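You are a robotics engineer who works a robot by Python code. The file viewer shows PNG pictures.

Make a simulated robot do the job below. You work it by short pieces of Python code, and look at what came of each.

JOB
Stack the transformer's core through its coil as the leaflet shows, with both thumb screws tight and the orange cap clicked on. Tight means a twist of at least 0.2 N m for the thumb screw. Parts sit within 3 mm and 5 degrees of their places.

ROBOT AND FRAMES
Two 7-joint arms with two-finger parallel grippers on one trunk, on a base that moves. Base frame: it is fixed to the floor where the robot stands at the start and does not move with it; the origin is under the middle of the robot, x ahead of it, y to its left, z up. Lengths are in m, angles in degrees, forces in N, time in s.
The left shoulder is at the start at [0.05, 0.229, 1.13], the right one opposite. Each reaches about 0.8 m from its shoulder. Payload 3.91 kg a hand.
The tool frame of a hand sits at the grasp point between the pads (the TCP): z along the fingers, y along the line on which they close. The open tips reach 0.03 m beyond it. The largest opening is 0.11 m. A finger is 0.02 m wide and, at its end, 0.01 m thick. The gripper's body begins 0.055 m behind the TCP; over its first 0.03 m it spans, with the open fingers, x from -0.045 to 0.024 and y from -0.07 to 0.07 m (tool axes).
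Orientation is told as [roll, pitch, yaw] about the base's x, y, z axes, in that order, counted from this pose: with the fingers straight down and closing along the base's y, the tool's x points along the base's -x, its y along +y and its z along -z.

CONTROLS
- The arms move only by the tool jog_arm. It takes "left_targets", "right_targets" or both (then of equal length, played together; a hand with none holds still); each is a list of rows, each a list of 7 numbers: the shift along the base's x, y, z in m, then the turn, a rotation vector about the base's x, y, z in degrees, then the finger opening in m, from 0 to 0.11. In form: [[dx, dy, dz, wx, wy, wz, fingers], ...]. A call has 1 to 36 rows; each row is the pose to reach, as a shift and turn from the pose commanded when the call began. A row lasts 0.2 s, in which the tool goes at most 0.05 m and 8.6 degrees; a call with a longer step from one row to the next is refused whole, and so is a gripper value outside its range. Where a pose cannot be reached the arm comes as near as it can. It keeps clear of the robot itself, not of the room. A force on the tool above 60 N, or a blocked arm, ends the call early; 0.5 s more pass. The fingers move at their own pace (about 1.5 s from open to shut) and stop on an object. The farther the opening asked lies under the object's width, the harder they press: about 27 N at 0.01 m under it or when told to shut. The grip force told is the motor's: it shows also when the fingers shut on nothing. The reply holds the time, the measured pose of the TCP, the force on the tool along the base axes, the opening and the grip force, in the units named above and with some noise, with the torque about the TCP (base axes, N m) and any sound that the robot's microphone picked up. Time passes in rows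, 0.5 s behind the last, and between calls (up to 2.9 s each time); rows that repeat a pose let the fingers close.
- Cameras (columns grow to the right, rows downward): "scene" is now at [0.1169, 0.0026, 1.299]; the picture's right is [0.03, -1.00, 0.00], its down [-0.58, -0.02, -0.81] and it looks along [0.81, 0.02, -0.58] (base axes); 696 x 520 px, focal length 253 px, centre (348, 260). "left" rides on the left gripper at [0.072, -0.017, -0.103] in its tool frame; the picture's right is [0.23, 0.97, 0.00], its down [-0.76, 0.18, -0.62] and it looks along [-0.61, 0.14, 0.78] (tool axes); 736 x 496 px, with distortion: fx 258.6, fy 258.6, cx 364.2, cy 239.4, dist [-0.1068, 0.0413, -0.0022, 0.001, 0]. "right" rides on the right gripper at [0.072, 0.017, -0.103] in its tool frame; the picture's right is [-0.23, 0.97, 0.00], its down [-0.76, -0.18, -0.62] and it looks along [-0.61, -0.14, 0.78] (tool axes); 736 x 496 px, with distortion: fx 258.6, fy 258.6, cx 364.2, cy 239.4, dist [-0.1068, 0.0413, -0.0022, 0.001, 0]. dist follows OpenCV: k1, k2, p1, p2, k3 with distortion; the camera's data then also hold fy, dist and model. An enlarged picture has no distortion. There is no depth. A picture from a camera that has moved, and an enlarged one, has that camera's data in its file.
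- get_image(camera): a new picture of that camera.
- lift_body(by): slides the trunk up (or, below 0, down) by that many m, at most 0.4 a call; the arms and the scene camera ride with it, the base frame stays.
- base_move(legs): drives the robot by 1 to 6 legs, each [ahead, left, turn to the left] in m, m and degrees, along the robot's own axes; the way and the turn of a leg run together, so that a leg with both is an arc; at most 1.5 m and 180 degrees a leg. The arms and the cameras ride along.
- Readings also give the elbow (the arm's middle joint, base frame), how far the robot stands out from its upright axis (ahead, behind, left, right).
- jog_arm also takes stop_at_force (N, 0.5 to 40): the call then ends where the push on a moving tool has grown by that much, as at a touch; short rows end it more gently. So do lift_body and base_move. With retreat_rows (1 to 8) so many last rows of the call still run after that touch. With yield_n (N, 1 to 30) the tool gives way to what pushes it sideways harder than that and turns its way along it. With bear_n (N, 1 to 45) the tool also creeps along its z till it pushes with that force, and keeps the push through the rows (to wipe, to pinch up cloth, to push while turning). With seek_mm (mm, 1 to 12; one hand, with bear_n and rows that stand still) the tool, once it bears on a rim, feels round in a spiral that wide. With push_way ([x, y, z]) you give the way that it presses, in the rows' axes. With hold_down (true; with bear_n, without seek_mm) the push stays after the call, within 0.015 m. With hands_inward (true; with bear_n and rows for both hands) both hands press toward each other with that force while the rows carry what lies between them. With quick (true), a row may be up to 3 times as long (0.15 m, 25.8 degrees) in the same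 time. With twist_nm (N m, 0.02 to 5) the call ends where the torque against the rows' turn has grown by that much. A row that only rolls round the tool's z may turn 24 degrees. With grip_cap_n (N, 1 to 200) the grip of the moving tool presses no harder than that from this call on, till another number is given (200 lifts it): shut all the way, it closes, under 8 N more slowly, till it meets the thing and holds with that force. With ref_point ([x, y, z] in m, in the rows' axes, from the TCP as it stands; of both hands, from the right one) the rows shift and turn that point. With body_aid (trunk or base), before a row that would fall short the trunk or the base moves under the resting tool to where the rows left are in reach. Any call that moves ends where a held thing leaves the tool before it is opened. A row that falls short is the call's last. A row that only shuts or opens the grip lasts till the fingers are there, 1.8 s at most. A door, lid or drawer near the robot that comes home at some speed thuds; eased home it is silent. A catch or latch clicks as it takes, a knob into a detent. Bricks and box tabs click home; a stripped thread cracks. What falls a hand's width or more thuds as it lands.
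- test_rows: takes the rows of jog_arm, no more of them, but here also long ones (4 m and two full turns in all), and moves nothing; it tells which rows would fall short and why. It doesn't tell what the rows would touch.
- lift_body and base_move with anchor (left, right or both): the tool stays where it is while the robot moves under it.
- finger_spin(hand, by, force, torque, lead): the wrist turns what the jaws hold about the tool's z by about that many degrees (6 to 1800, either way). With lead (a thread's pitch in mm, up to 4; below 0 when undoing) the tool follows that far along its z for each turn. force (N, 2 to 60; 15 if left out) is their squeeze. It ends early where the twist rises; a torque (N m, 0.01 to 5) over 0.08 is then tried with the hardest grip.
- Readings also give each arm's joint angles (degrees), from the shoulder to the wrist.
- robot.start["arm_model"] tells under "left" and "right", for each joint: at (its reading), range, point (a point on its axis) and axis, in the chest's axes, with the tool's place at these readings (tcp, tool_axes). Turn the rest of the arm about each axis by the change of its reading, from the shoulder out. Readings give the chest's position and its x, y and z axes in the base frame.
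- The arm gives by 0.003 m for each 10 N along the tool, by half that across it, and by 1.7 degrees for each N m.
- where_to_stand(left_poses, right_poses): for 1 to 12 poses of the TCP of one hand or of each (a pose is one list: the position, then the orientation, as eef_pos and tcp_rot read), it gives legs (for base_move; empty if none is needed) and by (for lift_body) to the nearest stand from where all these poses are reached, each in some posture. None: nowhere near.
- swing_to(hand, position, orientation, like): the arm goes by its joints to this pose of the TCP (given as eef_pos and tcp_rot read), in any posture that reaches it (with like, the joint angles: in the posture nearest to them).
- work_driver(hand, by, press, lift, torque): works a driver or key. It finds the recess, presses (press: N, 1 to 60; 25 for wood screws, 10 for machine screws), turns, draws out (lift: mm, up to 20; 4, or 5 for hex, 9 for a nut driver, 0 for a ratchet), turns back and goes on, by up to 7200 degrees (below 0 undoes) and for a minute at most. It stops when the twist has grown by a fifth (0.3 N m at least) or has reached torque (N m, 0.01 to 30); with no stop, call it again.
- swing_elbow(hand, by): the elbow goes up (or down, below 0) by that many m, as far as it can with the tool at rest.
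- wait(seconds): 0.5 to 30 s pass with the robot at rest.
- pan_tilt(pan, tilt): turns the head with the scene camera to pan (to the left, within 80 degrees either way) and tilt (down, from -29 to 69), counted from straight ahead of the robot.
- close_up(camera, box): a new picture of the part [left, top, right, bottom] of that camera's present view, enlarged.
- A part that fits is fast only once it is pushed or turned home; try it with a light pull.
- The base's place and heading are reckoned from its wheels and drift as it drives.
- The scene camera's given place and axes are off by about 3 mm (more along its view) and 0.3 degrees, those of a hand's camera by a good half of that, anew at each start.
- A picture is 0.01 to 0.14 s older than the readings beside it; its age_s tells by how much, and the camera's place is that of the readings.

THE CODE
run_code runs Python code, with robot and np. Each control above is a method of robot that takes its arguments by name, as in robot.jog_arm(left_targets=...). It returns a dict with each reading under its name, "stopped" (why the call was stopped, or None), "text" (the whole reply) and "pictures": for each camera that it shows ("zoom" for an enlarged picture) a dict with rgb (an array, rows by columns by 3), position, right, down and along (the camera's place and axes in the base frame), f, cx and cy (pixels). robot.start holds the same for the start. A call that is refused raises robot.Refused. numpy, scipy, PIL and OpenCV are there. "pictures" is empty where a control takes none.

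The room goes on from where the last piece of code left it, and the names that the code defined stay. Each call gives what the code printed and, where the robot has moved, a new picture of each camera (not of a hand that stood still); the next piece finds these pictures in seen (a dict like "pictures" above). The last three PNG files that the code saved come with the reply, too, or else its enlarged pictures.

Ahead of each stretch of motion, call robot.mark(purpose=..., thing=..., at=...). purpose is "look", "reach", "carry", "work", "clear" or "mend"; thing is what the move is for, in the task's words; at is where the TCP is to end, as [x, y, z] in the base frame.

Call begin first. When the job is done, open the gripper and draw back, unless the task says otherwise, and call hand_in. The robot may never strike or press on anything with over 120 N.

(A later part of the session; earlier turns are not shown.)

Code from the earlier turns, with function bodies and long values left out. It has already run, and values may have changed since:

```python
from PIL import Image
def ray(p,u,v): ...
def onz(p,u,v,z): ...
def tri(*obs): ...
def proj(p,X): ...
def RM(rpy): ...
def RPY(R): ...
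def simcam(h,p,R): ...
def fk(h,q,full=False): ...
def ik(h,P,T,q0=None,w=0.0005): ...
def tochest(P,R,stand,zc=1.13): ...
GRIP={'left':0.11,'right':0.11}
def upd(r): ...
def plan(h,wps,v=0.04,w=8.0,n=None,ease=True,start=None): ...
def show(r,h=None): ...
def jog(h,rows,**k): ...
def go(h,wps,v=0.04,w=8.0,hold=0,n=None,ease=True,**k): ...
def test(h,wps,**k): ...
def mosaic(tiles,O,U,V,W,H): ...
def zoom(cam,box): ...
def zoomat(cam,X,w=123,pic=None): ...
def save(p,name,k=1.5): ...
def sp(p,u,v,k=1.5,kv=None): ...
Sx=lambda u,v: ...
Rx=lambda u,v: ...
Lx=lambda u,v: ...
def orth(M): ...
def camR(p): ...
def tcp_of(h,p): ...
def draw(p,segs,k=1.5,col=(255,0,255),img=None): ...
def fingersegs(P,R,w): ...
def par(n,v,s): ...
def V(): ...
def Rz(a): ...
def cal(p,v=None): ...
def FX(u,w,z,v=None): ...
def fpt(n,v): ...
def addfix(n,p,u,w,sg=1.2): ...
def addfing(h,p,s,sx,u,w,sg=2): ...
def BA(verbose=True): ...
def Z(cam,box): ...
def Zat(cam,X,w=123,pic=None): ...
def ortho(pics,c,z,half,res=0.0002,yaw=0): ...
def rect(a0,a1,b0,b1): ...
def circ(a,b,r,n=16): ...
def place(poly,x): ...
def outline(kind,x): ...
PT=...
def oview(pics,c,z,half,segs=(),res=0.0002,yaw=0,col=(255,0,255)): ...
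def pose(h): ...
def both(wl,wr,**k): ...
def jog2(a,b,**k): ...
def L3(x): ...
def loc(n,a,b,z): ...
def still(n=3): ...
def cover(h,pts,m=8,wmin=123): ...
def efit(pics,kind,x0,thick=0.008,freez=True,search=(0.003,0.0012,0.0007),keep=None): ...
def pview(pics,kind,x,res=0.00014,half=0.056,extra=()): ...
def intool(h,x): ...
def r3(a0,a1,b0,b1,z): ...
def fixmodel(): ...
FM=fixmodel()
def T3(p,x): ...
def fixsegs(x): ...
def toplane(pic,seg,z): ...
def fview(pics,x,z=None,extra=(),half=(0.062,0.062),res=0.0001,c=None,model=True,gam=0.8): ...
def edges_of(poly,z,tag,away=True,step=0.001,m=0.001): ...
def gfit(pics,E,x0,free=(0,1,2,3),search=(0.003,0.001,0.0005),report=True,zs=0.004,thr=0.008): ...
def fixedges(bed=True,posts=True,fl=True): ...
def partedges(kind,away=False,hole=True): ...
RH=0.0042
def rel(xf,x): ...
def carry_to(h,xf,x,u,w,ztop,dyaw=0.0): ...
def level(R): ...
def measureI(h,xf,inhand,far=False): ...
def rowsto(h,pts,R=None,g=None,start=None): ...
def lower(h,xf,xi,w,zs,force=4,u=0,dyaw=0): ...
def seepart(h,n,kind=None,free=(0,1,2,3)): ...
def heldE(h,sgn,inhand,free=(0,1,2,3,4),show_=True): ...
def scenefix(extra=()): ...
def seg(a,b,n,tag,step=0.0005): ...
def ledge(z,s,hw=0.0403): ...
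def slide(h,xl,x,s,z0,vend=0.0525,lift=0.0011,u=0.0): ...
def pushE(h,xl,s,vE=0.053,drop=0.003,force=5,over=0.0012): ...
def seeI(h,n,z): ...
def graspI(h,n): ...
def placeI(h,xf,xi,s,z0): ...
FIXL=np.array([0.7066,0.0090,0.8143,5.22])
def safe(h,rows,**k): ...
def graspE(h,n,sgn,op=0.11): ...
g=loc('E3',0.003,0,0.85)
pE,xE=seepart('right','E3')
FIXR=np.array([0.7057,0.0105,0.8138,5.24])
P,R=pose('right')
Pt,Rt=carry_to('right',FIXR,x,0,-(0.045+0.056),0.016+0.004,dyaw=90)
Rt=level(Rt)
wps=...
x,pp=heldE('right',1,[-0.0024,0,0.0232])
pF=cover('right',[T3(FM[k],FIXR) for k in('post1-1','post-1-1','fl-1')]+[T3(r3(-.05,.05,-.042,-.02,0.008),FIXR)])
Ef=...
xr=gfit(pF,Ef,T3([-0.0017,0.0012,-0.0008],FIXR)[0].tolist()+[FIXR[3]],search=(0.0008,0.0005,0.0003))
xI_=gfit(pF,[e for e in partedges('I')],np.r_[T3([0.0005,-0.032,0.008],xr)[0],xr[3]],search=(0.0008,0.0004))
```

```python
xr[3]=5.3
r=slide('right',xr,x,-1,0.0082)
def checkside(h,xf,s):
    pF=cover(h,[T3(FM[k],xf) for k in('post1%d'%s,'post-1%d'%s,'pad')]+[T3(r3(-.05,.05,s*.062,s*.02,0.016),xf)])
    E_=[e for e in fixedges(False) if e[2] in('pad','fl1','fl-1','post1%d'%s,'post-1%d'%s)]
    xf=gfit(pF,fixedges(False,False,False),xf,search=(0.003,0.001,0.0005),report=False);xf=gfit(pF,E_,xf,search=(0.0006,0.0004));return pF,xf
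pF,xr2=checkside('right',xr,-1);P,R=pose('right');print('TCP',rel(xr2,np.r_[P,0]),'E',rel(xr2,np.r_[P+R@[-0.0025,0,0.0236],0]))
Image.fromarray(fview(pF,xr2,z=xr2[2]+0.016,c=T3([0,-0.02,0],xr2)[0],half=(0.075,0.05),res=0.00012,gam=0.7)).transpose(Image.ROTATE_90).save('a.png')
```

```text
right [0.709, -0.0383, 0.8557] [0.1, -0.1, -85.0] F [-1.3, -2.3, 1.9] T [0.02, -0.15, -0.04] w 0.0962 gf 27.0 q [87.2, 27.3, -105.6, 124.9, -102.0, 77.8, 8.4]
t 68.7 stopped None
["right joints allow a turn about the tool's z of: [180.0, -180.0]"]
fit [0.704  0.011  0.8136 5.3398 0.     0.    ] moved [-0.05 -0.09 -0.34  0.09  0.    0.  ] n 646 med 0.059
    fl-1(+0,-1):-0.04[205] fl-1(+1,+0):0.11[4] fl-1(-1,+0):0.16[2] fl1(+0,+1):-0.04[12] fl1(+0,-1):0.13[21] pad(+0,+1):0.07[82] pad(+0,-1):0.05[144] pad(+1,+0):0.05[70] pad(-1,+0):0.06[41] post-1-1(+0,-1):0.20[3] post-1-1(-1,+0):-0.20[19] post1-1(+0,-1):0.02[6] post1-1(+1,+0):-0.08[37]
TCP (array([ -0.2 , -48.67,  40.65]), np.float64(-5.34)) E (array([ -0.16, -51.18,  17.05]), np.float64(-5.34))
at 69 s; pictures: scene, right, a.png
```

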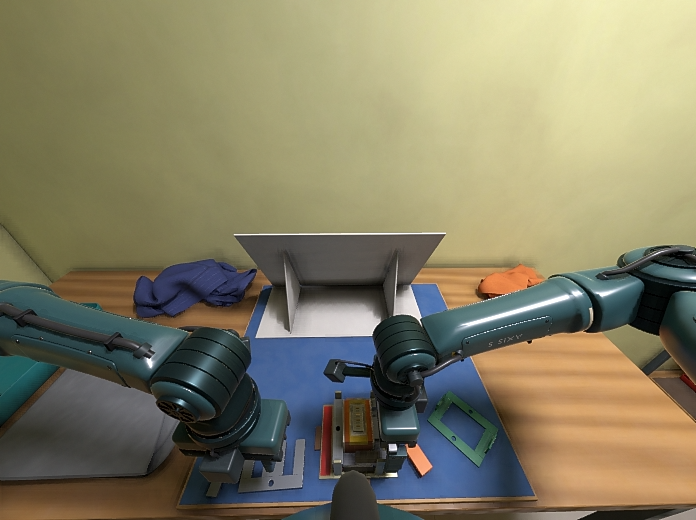

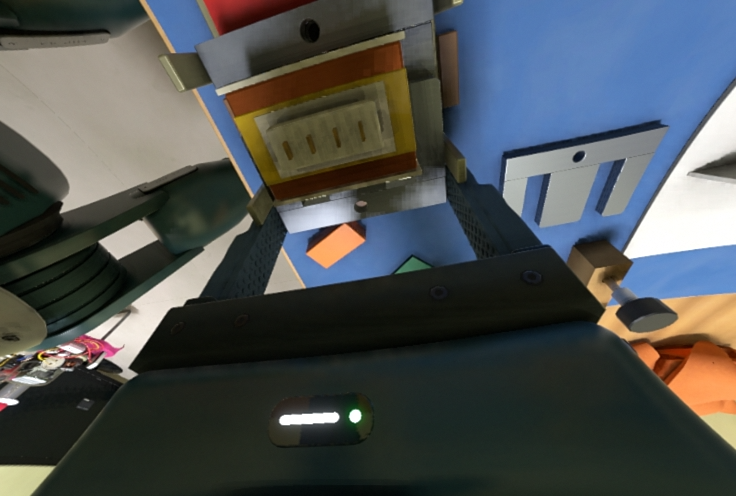

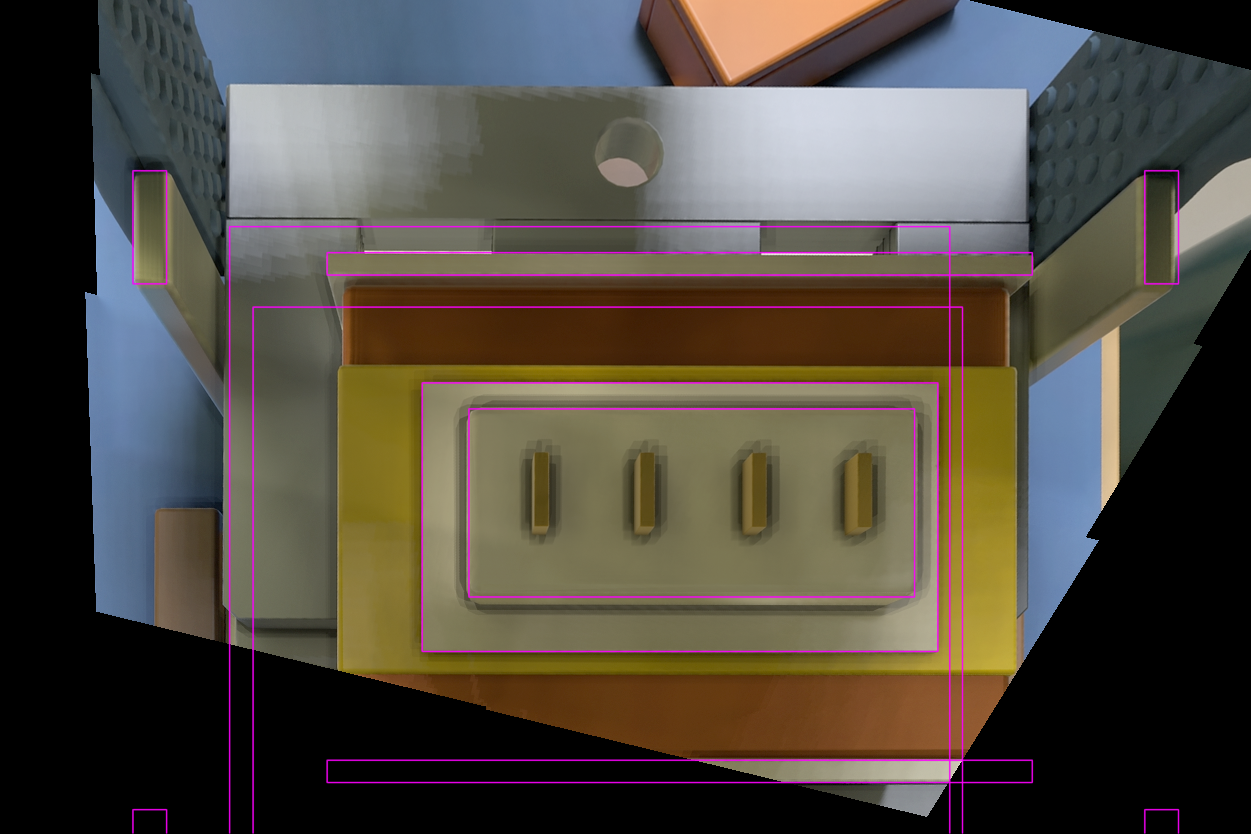

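```python
r=pushE('right',xr2,-1,vE=0.0517,drop=0.0045,over=0.0012)
pF,xr3=checkside('right',xr2,-1);P,R=pose('right');print('TCP',rel(xr3,np.r_[P,0]))
Image.fromarray(fview(pF,xr3,z=xr3[2]+0.016,c=T3([0,-0.0,0],xr3)[0],half=(0.075,0.06),res=0.00012,gam=0.7,model=False)).transpose(Image.ROTATE_90).save('b.png')
def stackview(z,name='a.png'):
    ps,xs=scenefix();Image.fromarray(fview(ps,xs,z=xs[2]+z,model=False,extra=[T3(r3(-.048,.048,-.0402,.0402,z),xs)]+[T3([(a,b,z) for a,b in circ(0,s*.0322,RH)],xs) for s in(1,-1)],res=0.00012)).save(name);return ps,xs
ps,xs=stackview(0.016)
```

```text
right [0.7117, -0.063, 0.8494] [0.1, -0.2, -85.0] F [-0.4, -0.1, -0.4] T [0.02, -0.02, -0.02] w 0.0701 gf 0.0 q [86.9, 32.1, -106.9, 126.9, -103.5, 77.0, 5.9]
t 71.6 stopped None
["right joints allow a turn about the tool's z of: [170.0, -180.0]"]
right [0.7069, -0.0407, 0.8499] [0.1, -0.2, -84.9] F [-0.2, -2.0, 0.2] T [-0.05, 0.01, 0.06] w 0.0702 gf 0.4 q [86.2, 27.5, -105.8, 124.7, -103.0, 77.8, 8.2]
t 73.8 stopped None
["right joints allow a turn about the tool's z of: [180.0, -180.0]"]
TCP in fixture (array([ -1.24, -49.67,  35.92]), np.float64(-5.34))
fit [0.7033 0.0111 0.8147 5.4411 0.     0.    ] moved [-0.05 -0.12 -0.54  0.04  0.    0.  ] n 593 med 0.08
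    fl-1(+0,-1):-0.03[188] fl-1(+1,+0):0.13[4] fl-1(-1,+0):0.13[2] fl1(+0,+1):-0.03[6] fl1(+0,-1):0.11[16] pad(+0,+1):0.08[74] pad(+0,-1):0.12[131] pad(+1,+0):0.05[68] pad(-1,+0):0.12[40] post-1-1(+0,-1):-0.12[3] post-1-1(-1,+0):-0.14[19] post1-1(+0,-1):0.06[6] post1-1(+1,+0):-0.11[36]
TCP (array([ -0.65, -49.84,  34.82]), np.float64(-5.44))
fit [0.7033 0.0104 0.8137 5.1944 0.     0.    ] moved [ 1.41 -0.08 -3.49  0.01  0.    0.  ] n 749 med 0.091
    fl-1(+0,-1):-0.06[104] fl-1(+1,+0):0.20[2] fl1(+0,+1):0.03[124] fl1(+0,-1):0.09[124] fl1(+1,+0):0.11[2] pad(+0,+1):0.13[90] pad(+0,-1):0.08[90] pad(+1,+0):0.11[44] pad(-1,+0):0.06[44] post-1-1(+0,-1):-0.17[6] post-1-1(+1,+0):0.13[38] post-11(+0,+1):0.28[6] post-11(+0,-1):-0.22[6] post-11(+1,+0):-0.33[38] post1-1(+1,+0):0.03[6] post11(+0,+1):0.06[3] post11(+0,-1):0.16[3] post11(+1,+0):-0.02[19]
at 74 s; pictures: scene, right, b.png, a.png
```

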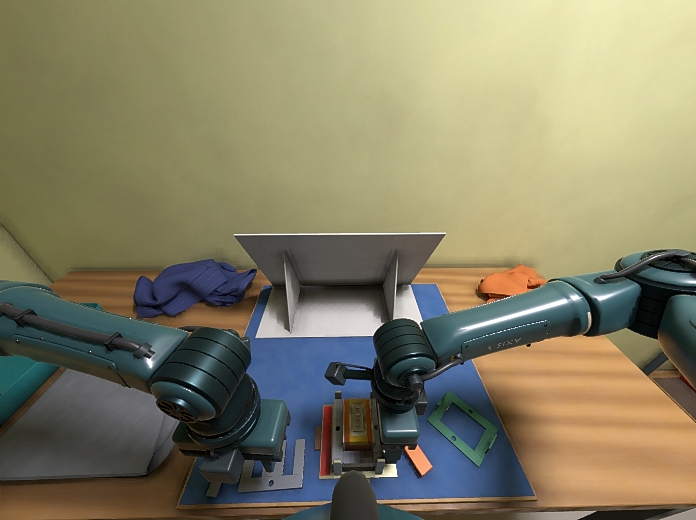

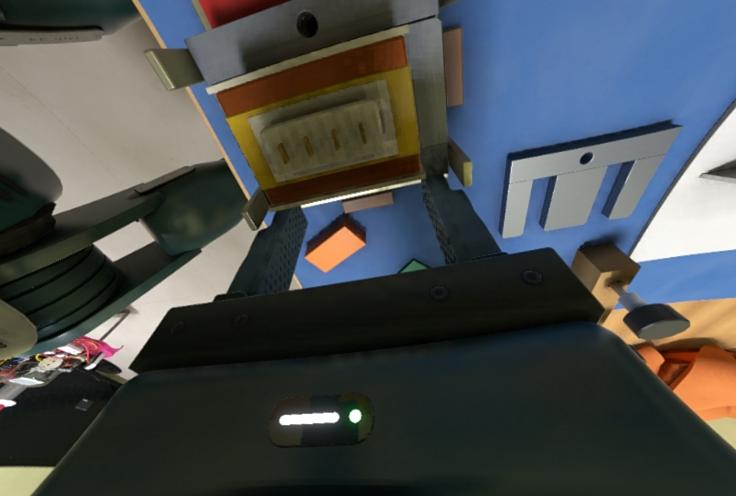

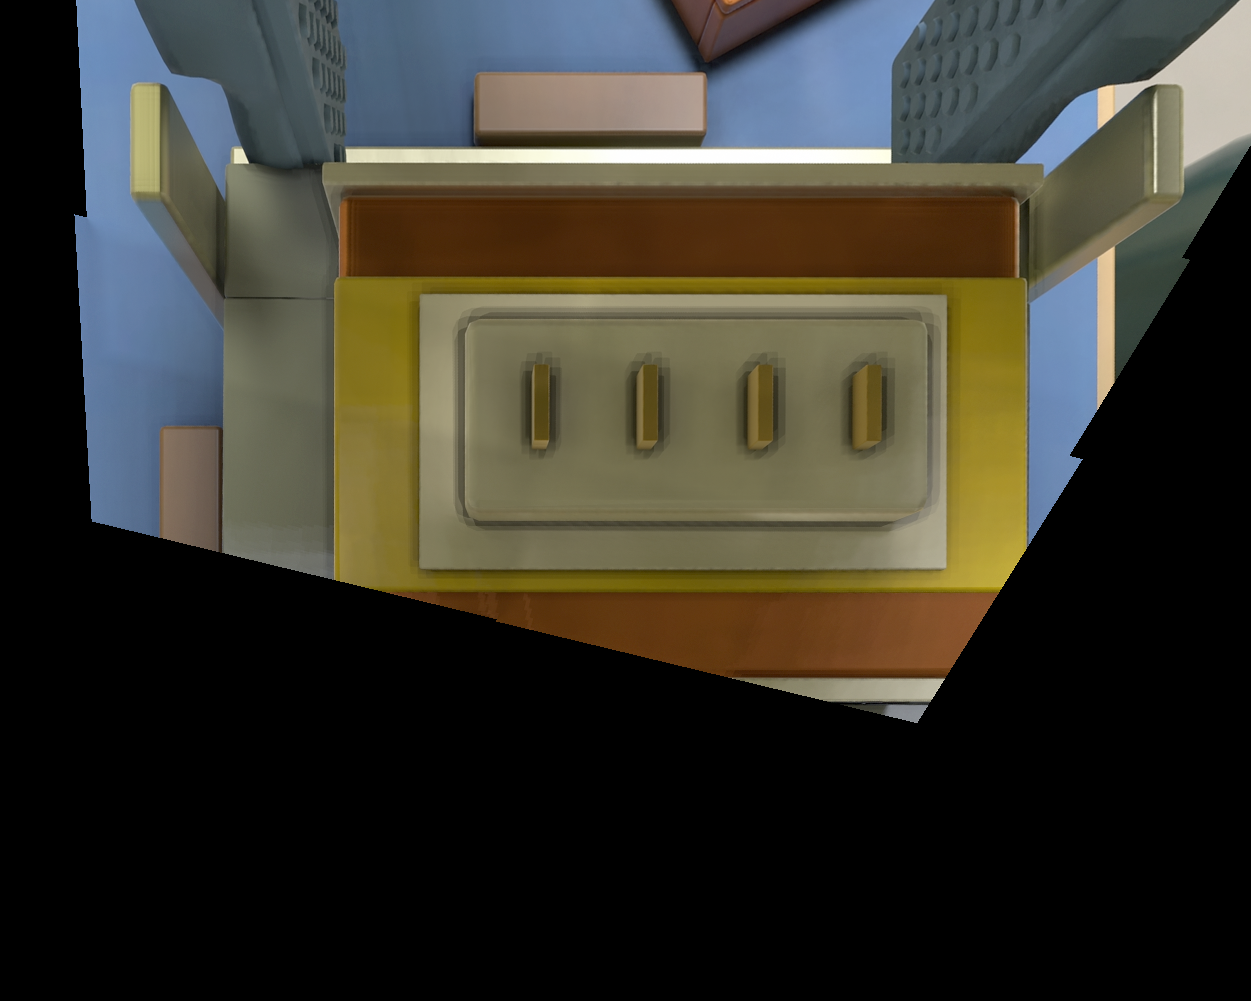

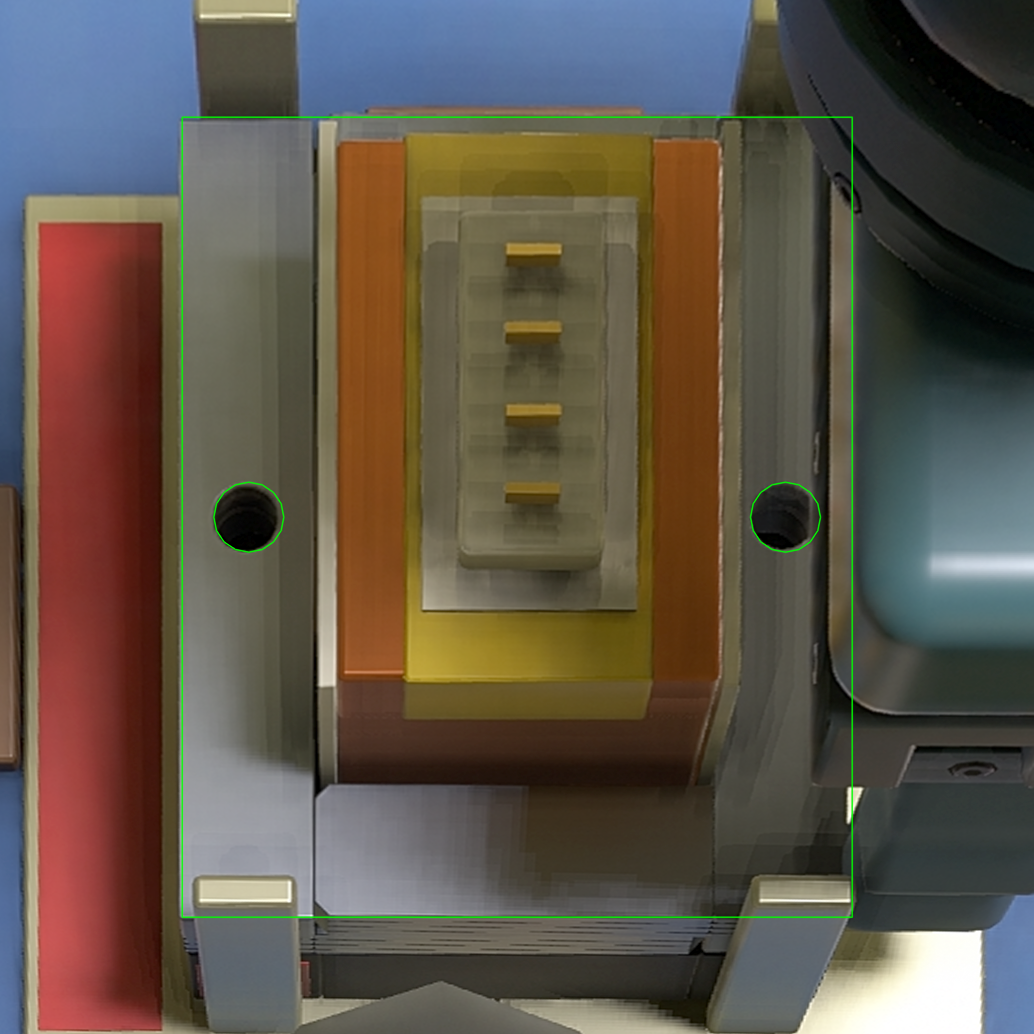

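```python
FIXR=np.array([0.7040,0.0112,0.8138,5.3])
P,R=pose('right')
robot.mark(purpose='clear',thing='second E plate of the core',at=L3(P+[0.001,-0.012,0.075]))
jog('right',rowsto('right',[P+[0.0004,-0.004,0.001],P+[0.001,-0.012,0.005]],start=(P,R)))
r=upd(robot.lift_body(by=0.07,anchor='left'));show(r);print(r['chest position'],r['trunk travel left (down, up)'])
P,R=pose('left');gl=loc('I1',-0.040,0,0.858)
robot.mark(purpose='reach',thing='third I plate of the core',at=L3(loc('I1',-0.0437,0,0.822)))
a,b=both([(gl+[0.004,-0.015,0.018],[0,0,-182.1],0.035),(gl,None,None)],[([0.76,-0.11,0.94],None,0.104),([0.82,-0.135,0.945],[0,0,-85.5],None)],v=0.03)
t=robot.test_rows(left_targets=a,right_targets=b)['text'];print(len(a),t)
if 'every row is in reach' in t:
    r=jog2(a,b);xI=seeI('left','I1',0.799)
```

```text
right [0.7104, -0.0504, 0.855] [0.1, 0.1, -85.1] F [-0.2, 0.3, 0.1] T [-0.01, -0.01, -0.01] w 0.0701 gf 0.2 q [87.0, 30.0, -105.7, 126.3, -102.7, 77.9, 7.2]
t 74.8 stopped None
["right joints allow a turn about the tool's z of: [170.0, -180.0]"]
left [0.6378, 0.1483, 0.899] [0.0, -0.7, -178.6] F [0.2, -0.2, 0.0] T [-0.01, -0.01, 0.01] w 0.0352 gf 0.1 q [80.6, 41.4, -110.0, 139.1, 65.8, -78.7, -81.4]
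right [0.7099, -0.0519, 0.9237] [0.1, 0.0, -85.1] F [0.8, 0.5, 0.6] T [0.0, 0.02, 0.01] w 0.0701 gf 0.0 q [87.5, 29.8, -106.2, 126.2, -102.4, 77.5, 7.3]
t 76.5 stopped None
[0.3984, 0.0003, 1.2017] [-0.422, 0.081]
6 every row is in reach
left [0.6149, 0.2222, 0.8577] [0.1, 0.0, 178.0] F [0.7, -0.8, -0.5] T [0.0, 0.0, -0.04] w 0.0352 gf 0.0 q [76.6, 58.7, -119.6, 140.7, 52.2, -71.3, -95.8]
right [0.8193, -0.1377, 0.9459] [0.0, 0.1, -85.0] F [-0.5, 0.0, 0.2] T [0.01, -0.03, -0.01] w 0.1037 gf 0.1 q [91.6, 44.6, -104.9, 112.8, -94.5, 76.8, -22.3]
t 78.1 stopped None
["left joints allow a turn about the tool's z of: [90.0, -280.0]", "right joints allow a turn about the tool's z of: [190.0, -150.0]"]
I fit [ 0.658   0.2204  0.799  -2.5625] n 167 med 0.021 mm; moved [-0.9593 -0.6419  0.     -0.4625]
fit [ 0.6585  0.2204  0.799  -2.5563  0.      0.    ] moved [0.47 0.01 0.   0.01 0.   0.  ] n 272 med 0.027
    I0(+0,+1):0.03[121] I0(+0,-1):0.01[122] I0(-1,+0):0.03[14] h(+0,+1):0.07[6] h(+0,-1):0.26[4] h(-1,+0):-0.01[2] h(-1,+1):-0.10[2] h(-1,-1):-0.21[1]
(array([41.0147,  1.5567, 57.975 ]), np.float64(179.38))
at 78 s; pictures: scene, right, left, a.png
```

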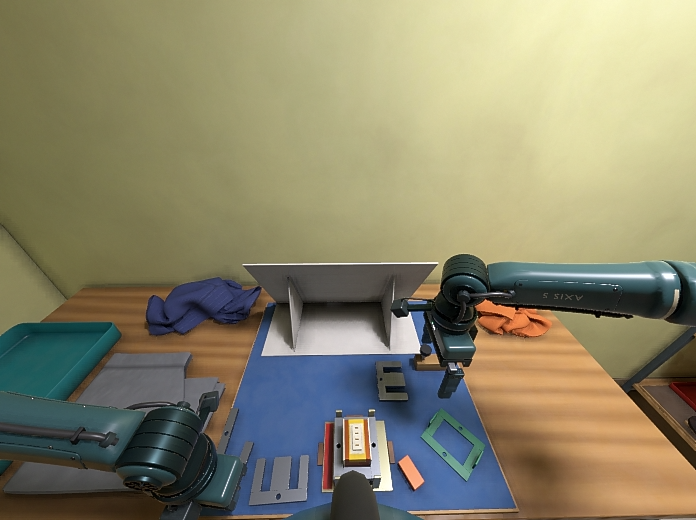

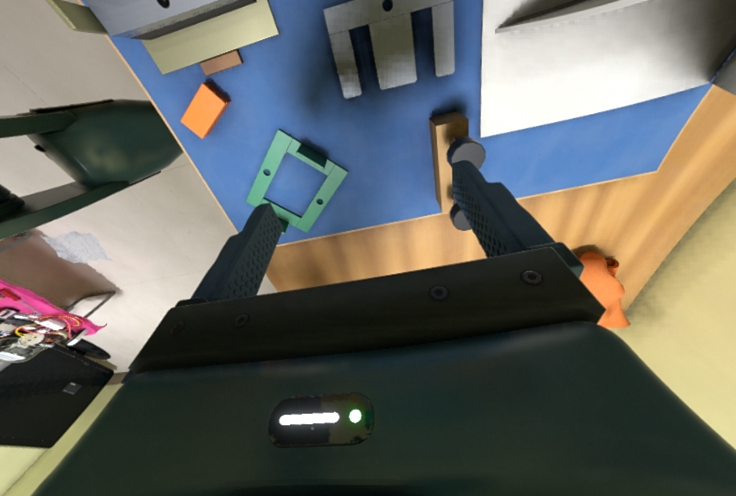

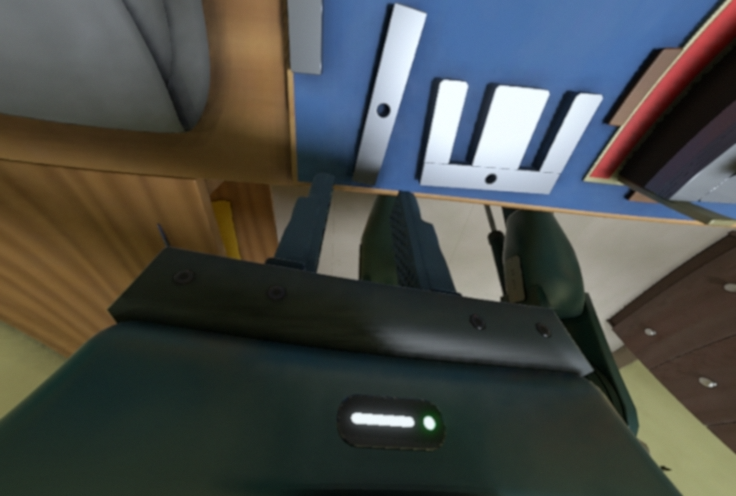

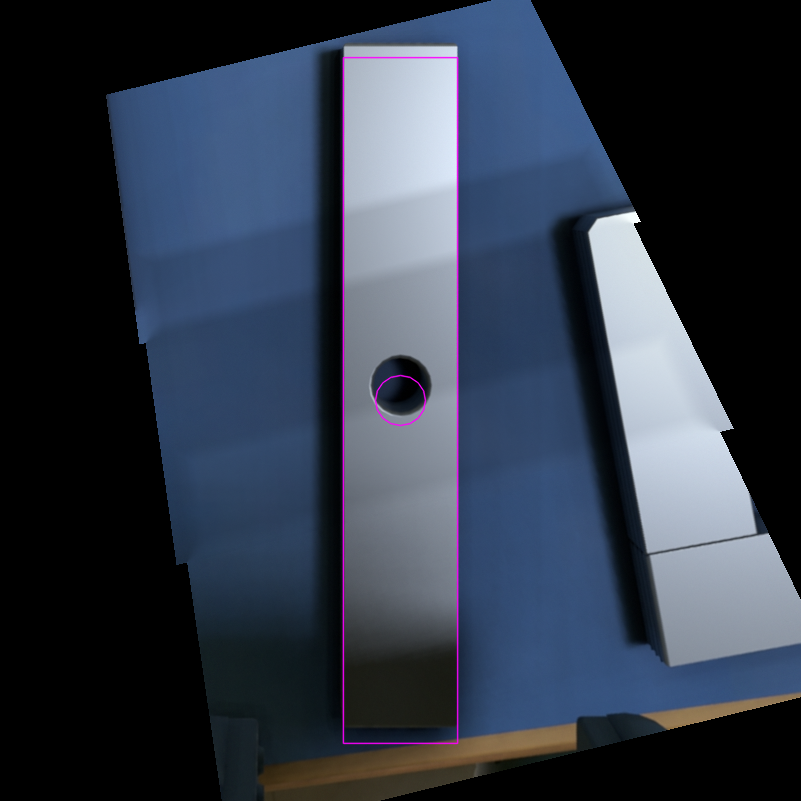

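```python
pp=cover('left',outline('I',PT['I1']));x0=np.array(PT['I1']);x0[:3]=loc('I1',0.002,0,0.7988)
xI=gfit(pp,partedges('I'),x0,search=(0.0006,0.0004),thr=0.004);PT['I1']=list(xI);print(intool('left',xI))
Image.fromarray(pview(pp,'I',xI)).save('b.png')
ih=graspI('left','I1');ih=np.array([0.0435,0,0.023])
P,R=pose('left');pre=T3([-0.0437,-0.037,0.0364+0.008+0.031],FIXL)[0]
robot.mark(purpose='carry',thing='third I plate of the core',at=L3(T3([-0.0437,-0.0323,0.047],FIXL)[0]))
wps=[(P+[0.002,0,0.025],None,None),([0.645,0.15,0.895],[0,0,-179],None),([0.656,0.06,0.917],[0,0,FIXL[3]-180],None),([0.664,-0.025,0.916],None,None),(pre+[0,-0.001,0.008],None,None),(pre,None,None)]
r=safe('left',plan('left',wps,v=0.035))
xl,xi,pF=measureI('left',FIXL,ih)
```

```text
fit [ 0.6606  0.2203  0.7988 -2.5716  0.      0.    ] moved [ 0.06 -0.02  0.03 -0.02  0.    0.  ] n 321 med 0.046
    I0(+0,+1):0.05[123] I0(+0,-1):0.05[124] I0(+1,+0):-0.18[15] I0(-1,+0):-0.02[15] h(+0,+1):-0.01[7] h(+0,-1):0.12[5] h(+1,+0):0.08[10] h(+1,+1):-0.01[6] h(+1,-1):0.17[5] h(-1,+0):0.01[5] h(-1,+1):-0.02[3] h(-1,-1):0.06[3]
(array([43.0741,  1.5915, 58.148 ]), np.float64(179.37))
left [0.6157, 0.2206, 0.822] [-0.1, -0.2, 177.0] F [-0.4, -0.3, 0.5] T [-0.03, 0.02, -0.04] w 0.0153 gf 26.9 q [71.9, 56.0, -121.3, 135.7, 47.3, -68.1, -95.8]
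t 79.9 stopped None
["left joints allow a turn about the tool's z of: [90.0, -350.0]"]
tool (array([42.917 , -0.8369, 22.1027]), np.float64(-179.54)) [ 0.0008 -0.0006 -0.0008]
left [0.6657, -0.0331, 0.8921] [0.1, -0.1, -174.6] F [0.4, 0.1, -1.2] T [-0.03, 0.02, 0.02] w 0.0152 gf 27.1 q [75.6, 4.1, -102.3, 112.0, 71.6, -83.4, -68.4]
t 82.5 stopped None
["left joints allow a turn about the tool's z of: [110.0, -260.0]"]
fit [0.7063 0.0092 0.8144 5.135  0.     0.    ] moved [-0.19  0.13 -0.69 -0.03  0.    0.  ] n 1091 med 0.075
    fl-1(+0,+1):0.11[222] fl-1(+0,-1):0.01[225] fl-1(+1,+0):0.20[4] fl-1(-1,+0):0.09[8] fl1(+0,+1):-0.08[104] fl1(+1,+0):0.18[2] fl1(-1,+0):0.11[4] pad(+0,+1):0.04[154] pad(+0,-1):0.08[183] pad(+1,+0):0.10[66] pad(-1,+0):0.07[88] post-1-1(-1,+0):0.17[6] post-11(+0,+1):-0.16[6] post-11(-1,+0):-0.16[19]
fit [ 0.7091 -0.029   0.8688  5.3849  0.      0.    ] moved [-0.36  0.13  0.19  0.06  0.    0.  ] n 484 med 0.04
    I0(+0,+1):0.00[239] I0(+0,-1):-0.01[130] I0(-1,+0):-0.11[18] h(+0,+1):-0.02[13] h(+0,-1):0.04[20] h(+1,+0):-0.02[10] h(+1,+1):-0.05[6] h(+1,-1):0.05[6] h(-1,+0):-0.01[20] h(-1,+1):-0.02[10] h(-1,-1):-0.00[12]
in tool (array([43.1535, -0.16  , 22.8118]), np.float64(-179.94)) in fixture (array([ -0.63, -38.33,  54.46]), np.float64(0.25))
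at 83 s; pictures: scene, left, b.png, a.png
```

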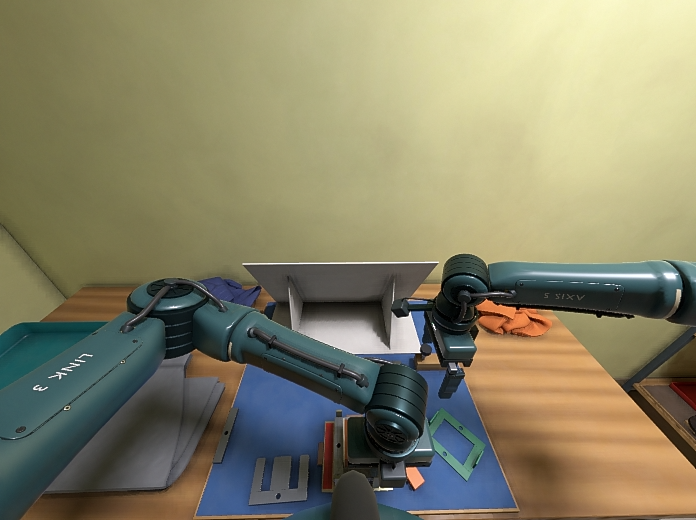

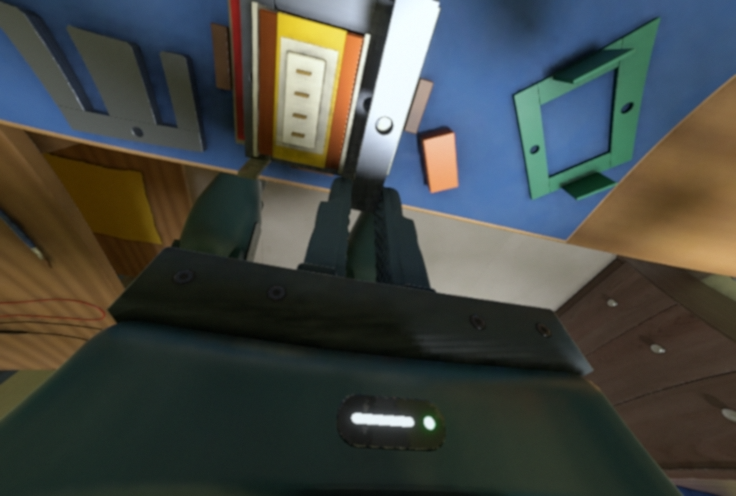

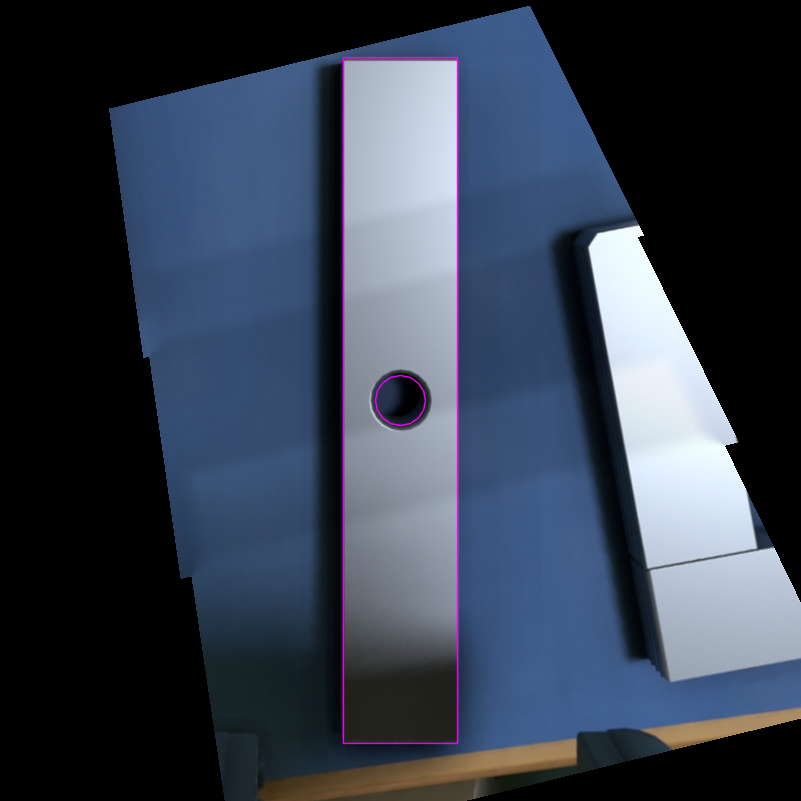

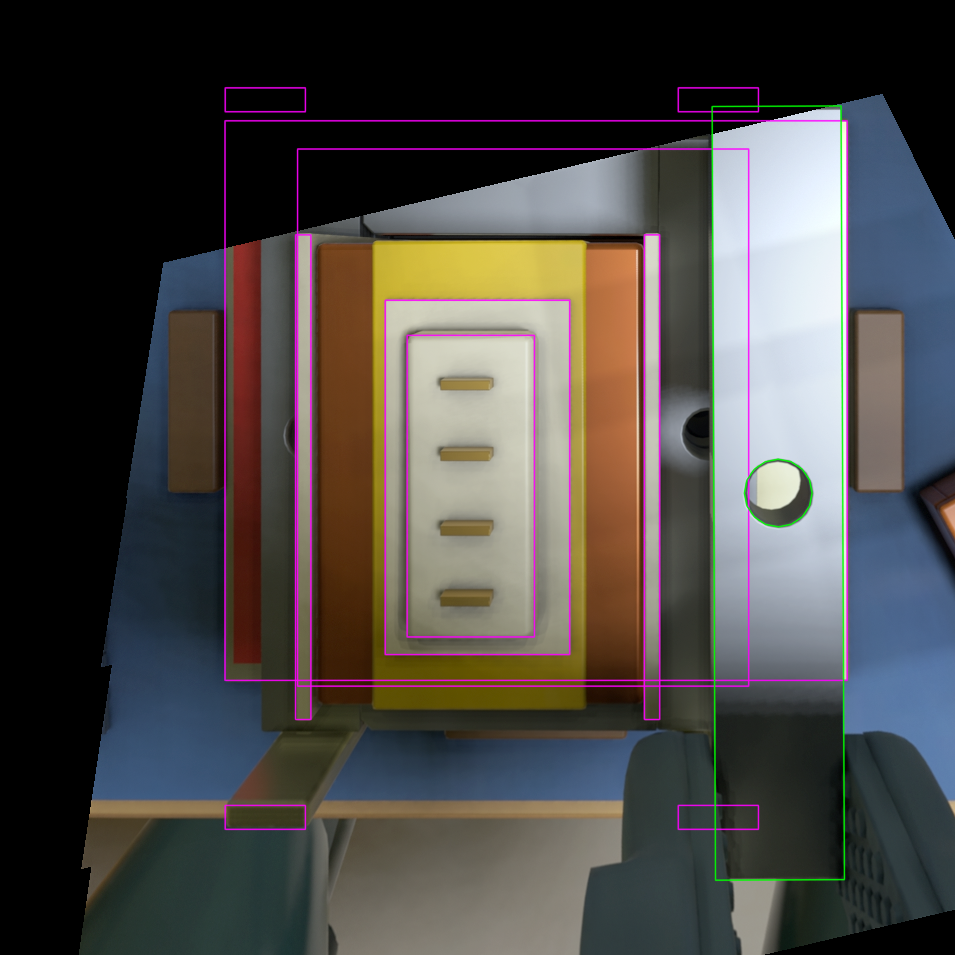

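```python
xl,xi,ok=placeI('left',xl,xi,-1,0.016)
```

```text
left [0.6656, -0.0264, 0.8839] [0.1, -0.1, -174.6] F [0.1, 0.0, -1.0] T [0.0, 0.02, -0.01] w 0.0152 gf 27.4 q [75.0, 5.3, -103.2, 112.4, 70.6, -82.6, -68.7]
t 83.6 stopped None
["left joints allow a turn about the tool's z of: [110.0, -260.0]"]
fit [0.7064 0.0103 0.8153 5.1921 0.     0.    ] moved [-0.04 -0.02 -0.19 -0.07  0.    0.  ] n 601 med 0.041
    fl-1(+0,-1):0.03[111] fl-1(+1,+0):0.09[2] fl-1(-1,+0):-0.05[2] fl1(+0,+1):-0.04[106] fl1(+1,+0):0.06[2] fl1(-1,+0):0.05[4] pad(+0,+1):0.08[81] pad(+0,-1):-0.00[146] pad(+1,+0):0.00[61] pad(-1,+0):0.00[45] post-1-1(-1,+0):0.27[19] post-11(+0,+1):-0.01[3] post-11(-1,+0):-0.22[19]
fit [ 0.7098 -0.0215  0.8609  5.4132  0.      0.    ] moved [-0.14 -0.12 -0.54  0.03  0.    0.  ] n 301 med 0.03
    I0(+0,+1):-0.00[122] I0(+0,-1):-0.00[119] I0(-1,+0):-0.01[9] h(+0,+1):-0.02[8] h(+0,-1):-0.00[10] h(+1,+0):-0.03[5] h(+1,+1):-0.04[3] h(+1,-1):0.00[3] h(-1,+0):-0.00[10] h(-1,+1):-0.00[6] h(-1,-1):0.02[6]
in tool (array([43.0011, -0.0546, 23.3528]), np.float64(-179.97)) in fixture (array([  0.52, -31.94,  45.65]), np.float64(0.22))
left [0.6645, -0.0275, 0.8633] [0.1, 0.4, -175.3] F [0.5, 0.5, 1.1] T [0.01, 0.04, 0.0] w 0.0152 gf 27.5 q [73.1, 4.8, -105.7, 110.7, 67.5, -80.8, -69.2]
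t 86.9 stopped stopped in row 13 (left hand): the force on the tool changed by as much as was asked; the commanded pose now lies on the row's line, as far along as the tool got
["left joints allow a turn about the tool's z of: [110.0, -270.0]", "stopped in row 13 (left hand): the force on the tool changed by as much as was asked; the commanded pose now lies on the row's line, as far along as the tool got"]
fit [0.7071 0.0098 0.8142 5.2361 0.     0.    ] moved [-0.1   0.09 -0.57  0.03  0.    0.  ] n 706 med 0.064
    fl-1(+0,-1):-0.03[157] fl-1(+1,+0):0.11[2] fl-1(-1,+0):0.19[4] fl1(+0,+1):-0.06[96] fl1(-1,+0):0.15[7] pad(+0,+1):0.05[146] pad(+0,-1):0.08[130] pad(+1,+0):0.04[44] pad(-1,+0):0.15[56] post-1-1(+0,-1):0.18[3] post-1-1(-1,+0):-0.16[38] post-11(+0,+1):0.02[3] post-11(-1,+0):-0.12[20]
fit [ 0.7092 -0.0234  0.8382  4.9878  0.      0.    ] moved [-0.31 -0.33 -1.2   0.14  0.    0.  ] n 345 med 0.045
    I0(+0,+1):-0.01[163] I0(+0,-1):-0.00[104] I0(+1,+0):0.13[1] I0(-1,+0):0.00[17] h(+0,+1):0.04[10] h(+0,-1):-0.04[10] h(+1,+0):0.03[7] h(+1,+1):0.03[5] h(+1,-1):-0.01[6] h(-1,+0):-0.02[10] h(-1,+1):0.01[6] h(-1,-1):0.19[6]
in tool (array([42.8044,  0.144 , 24.0065]), np.float64(-179.86)) in fixture (array([ -0.87, -33.23,  23.97]), np.float64(-0.25))
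at 87 s; pictures: scene, left, a.png
```

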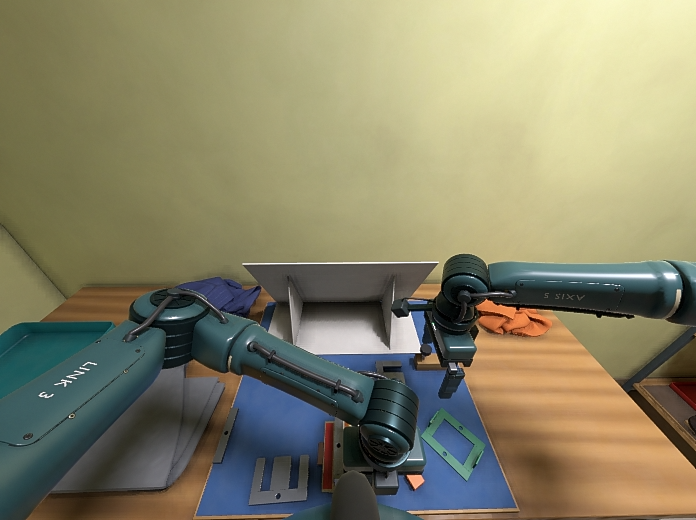

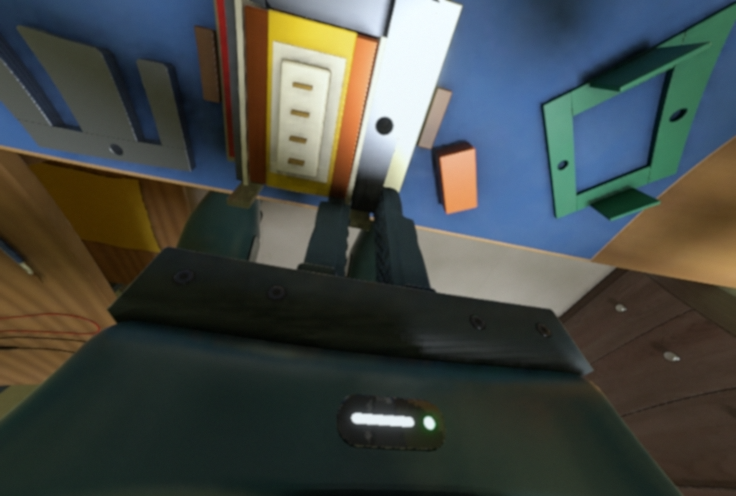

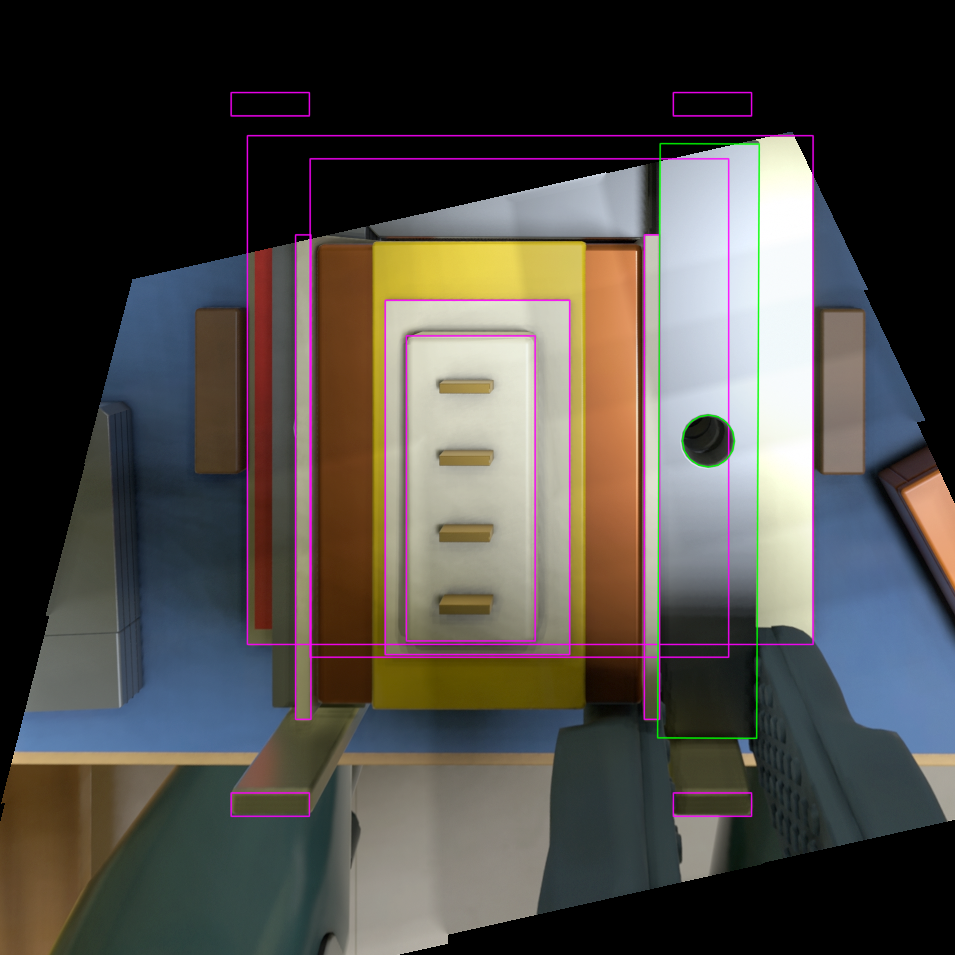

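```python
Pt,Rt=carry_to('left',xl,xi,-0.0001,-0.0319,0.0241)
P,R=pose('left')
r=jog('left',rowsto('left',[(P+Pt)/2+[0,0,0.0002],Pt],level(Rt),start=(P,R)))
xl,xi,pF=measureI('left',xl,[0.043,0,0.0233])
```

```text
left [0.665, -0.0259, 0.8624] [0.2, 0.0, -174.8] F [0.8, -0.6, -0.2] T [0.0, -0.02, -0.01] w 0.0152 gf 27.1 q [72.9, 5.1, -105.5, 110.6, 68.0, -80.7, -69.3]
t 87.6 stopped None
["left joints allow a turn about the tool's z of: [110.0, -270.0]"]
fit [0.7076 0.0107 0.8154 5.2728 0.     0.    ] moved [-0.11  0.06 -0.48  0.04  0.    0.  ] n 733 med 0.068
    fl-1(+0,-1):-0.04[176] fl-1(+1,+0):0.04[2] fl-1(-1,+0):0.20[4] fl1(+0,+1):-0.07[98] fl1(-1,+0):0.08[4] pad(+0,+1):0.05[148] pad(+0,-1):0.08[117] pad(+1,+0):0.04[50] pad(-1,+0):0.10[68] post-1-1(+0,-1):0.13[6] post-1-1(-1,+0):-0.18[38] post-11(+0,+1):-0.03[3] post-11(-1,+0):-0.18[19]
fit [ 0.7112 -0.0201  0.8444  5.3301  0.      0.    ] moved [ 1.08  1.06  4.67 -0.05  0.    0.  ] n 414 med 0.039
    I0(+0,+1):0.01[199] I0(+0,-1):-0.00[112] I0(-1,+0):-0.01[18] h(+0,+1):-0.15[10] h(+0,-1):0.28[20] h(+1,+0):0.15[10] h(+1,+1):-0.14[4] h(+1,-1):0.29[12] h(-1,+0):0.17[11] h(-1,+1):-0.02[6] h(-1,-1):0.25[12]
in tool (array([44.174 , -0.9436, 18.6222]), np.float64(179.95)) in fixture (array([  0.71, -31.  ,  28.93]), np.float64(0.06))
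at 88 s; pictures: scene, a.png
```

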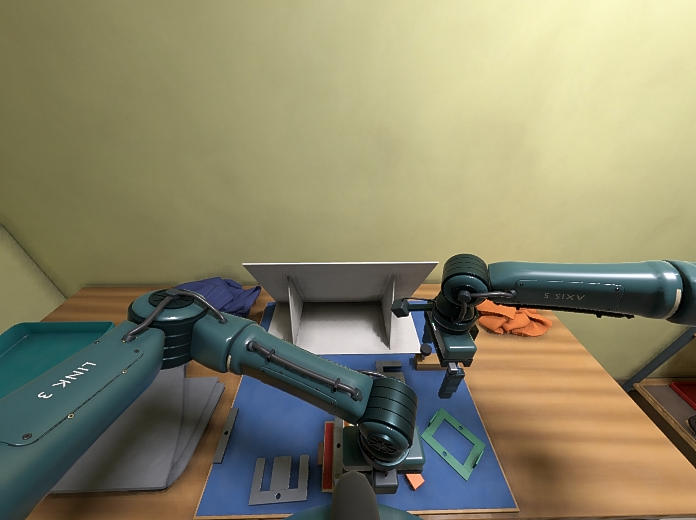

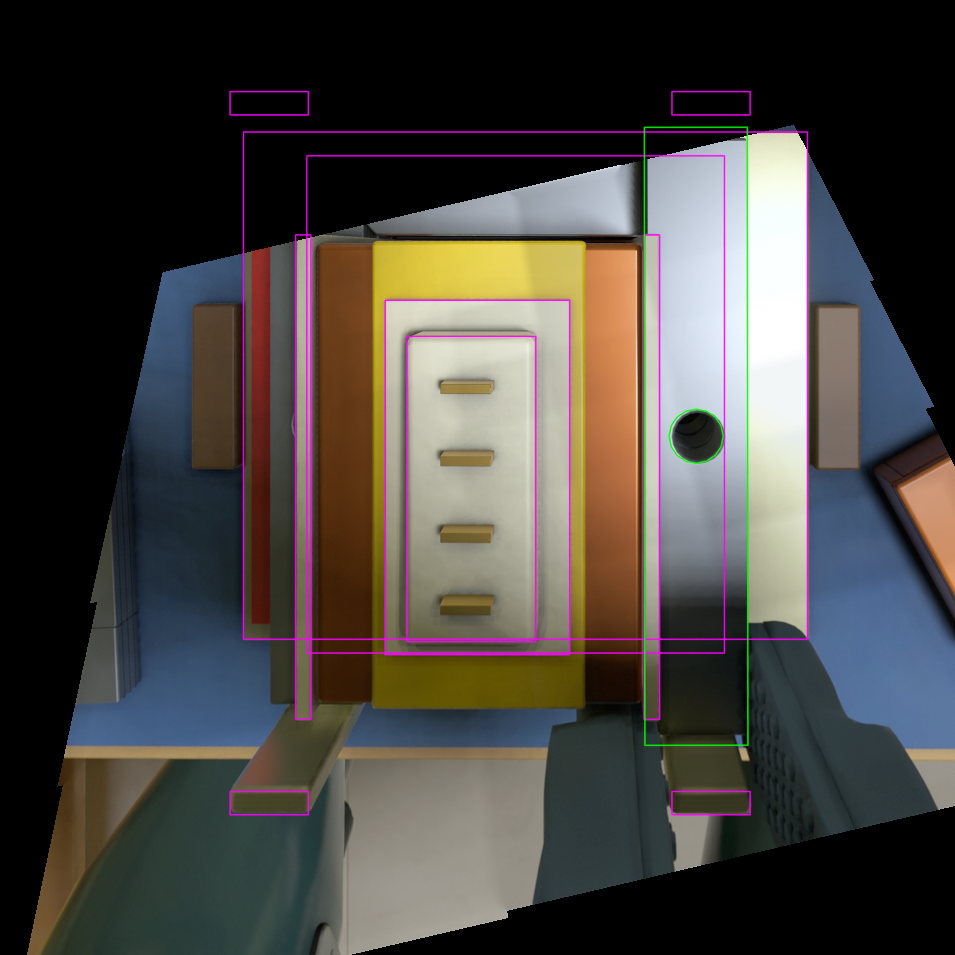

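```python
def releaseI(h,thing):
    P,R=pose(h);robot.mark(purpose='clear',thing=thing,at=L3([P[0],P[1],0.91]))
    rows=rowsto(h,[P],g=0.03,start=(P,R));GRIP[h]=0.03;dz=0.905-P[2]
    rows+=rowsto(h,[P+[-0.0004,0,0.007],P+[-0.0008,0,0.5*dz],P+[-0.001,0,dz]],start=(P,R));jog(h,rows)
releaseI('left','third I plate of the core')
PT['E4']=[0.8535,-0.0422,0.798,-85.4];gr=loc('E4',0.003,0,0.853)
P,R=pose('left')
robot.mark(purpose='reach',thing='third E plate of the core',at=L3(loc('E4',0.003,0,0.822)))
a,b=both([([0.662,0.03,0.915],None,0.035),([0.675,0.2,0.915],None,None),([0.68,0.33,0.91],None,None)],[([0.835,-0.085,0.935],None,None),(gr+[-0.003,-0.005,0.03],[0,0,-85.4],0.103),(gr,None,None)],v=0.04)
t=robot.test_rows(left_targets=a,right_targets=b)['text'];print(len(a),t)
if 'every row is in reach' in t:
    r=jog2(a,b);pE,xE=seepart('right','E4');PT['E4']=list(xE);print(intool('right',xE))
    Image.fromarray(oview(pE,loc('E4',0.01,0,0),xE[2],(0.045,0.075),outline('E',xE),0.00014,np.radians(xE[3]))).save('b.png')
    ps,xs=stackview(0.024)
```

```text
left [0.6651, -0.0256, 0.9031] [0.1, -0.1, -174.7] F [-0.9, 0.2, 0.7] T [0.04, 0.01, 0.0] w 0.0303 gf 0.1 q [76.6, 5.5, -101.0, 114.2, 72.8, -84.5, -68.0]
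t 89.2 stopped None
["left joints allow a turn about the tool's z of: [100.0, -250.0]"]
10 every row is in reach
left [0.6781, 0.3292, 0.9097] [0.1, -0.1, -174.7] F [0.2, -0.2, 0.8] T [0.01, 0.0, 0.03] w 0.0352 gf 0.0 q [82.6, 79.9, -106.2, 132.3, 73.0, -73.7, -123.9]
right [0.8531, -0.0483, 0.8519] [-0.1, -0.3, -85.0] F [-0.6, -0.4, 0.2] T [0.04, 0.0, 0.01] w 0.1029 gf 0.0 q [80.2, 24.2, -106.4, 91.1, -99.9, 70.2, -20.9]
t 91.7 stopped None
["left joints allow a turn about the tool's z of: [50.0, -290.0]", "right joints allow a turn about the tool's z of: [230.0, -150.0]"]
E fit [  0.8526  -0.041    0.7983 -85.5808] n 628 med 0.06 mm; moved [-0.8994  1.2471  0.284  -0.1808]
fit [  0.8526  -0.041    0.7982 -85.5592   0.       0.    ] moved [-0.01 -0.05 -0.07  0.02  0.    0.  ] n 749 med 0.04
    E0(+0,+1):0.00[254] E0(+0,-1):-0.00[235] E0(+1,+0):0.00[173] h(+0,+1):-0.04[13] h(+0,-1):-0.00[10] h(+1,+0):-0.00[10] h(+1,+1):-0.04[6] h(+1,-1):-0.00[6] h(-1,+0):-0.00[20] h(-1,+1):-0.04[12] h(-1,-1):-0.00[10]
(array([ 5.2202,  0.0881, 53.0103]), np.float64(-0.36))
fit [0.7027 0.0104 0.8148 5.0892 0.     0.    ] moved [ 0.84 -0.02 -2.98 -0.13  0.    0.  ] n 789 med 0.087
    fl-1(+0,-1):-0.09[126] fl-1(+1,+0):0.17[4] fl1(+0,+1):0.01[126] fl1(+0,-1):0.15[126] fl1(+1,+0):0.09[4] pad(+0,+1):0.07[90] pad(+0,-1):0.08[90] pad(+1,+0):0.19[44] pad(-1,+0):-0.12[44] post-1-1(+0,-1):0.19[6] post-1-1(+1,+0):-0.06[38] post-11(+0,+1):0.04[6] post-11(+1,+0):-0.14[38] post1-1(+0,-1):-0.03[3] post1-1(+1,+0):-0.04[19] post11(+0,+1):0.06[3] post11(+0,-1):-0.04[3] post11(+1,+0):-0.08[19]
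at 92 s; pictures: scene, right, left, b.png, a.png
```

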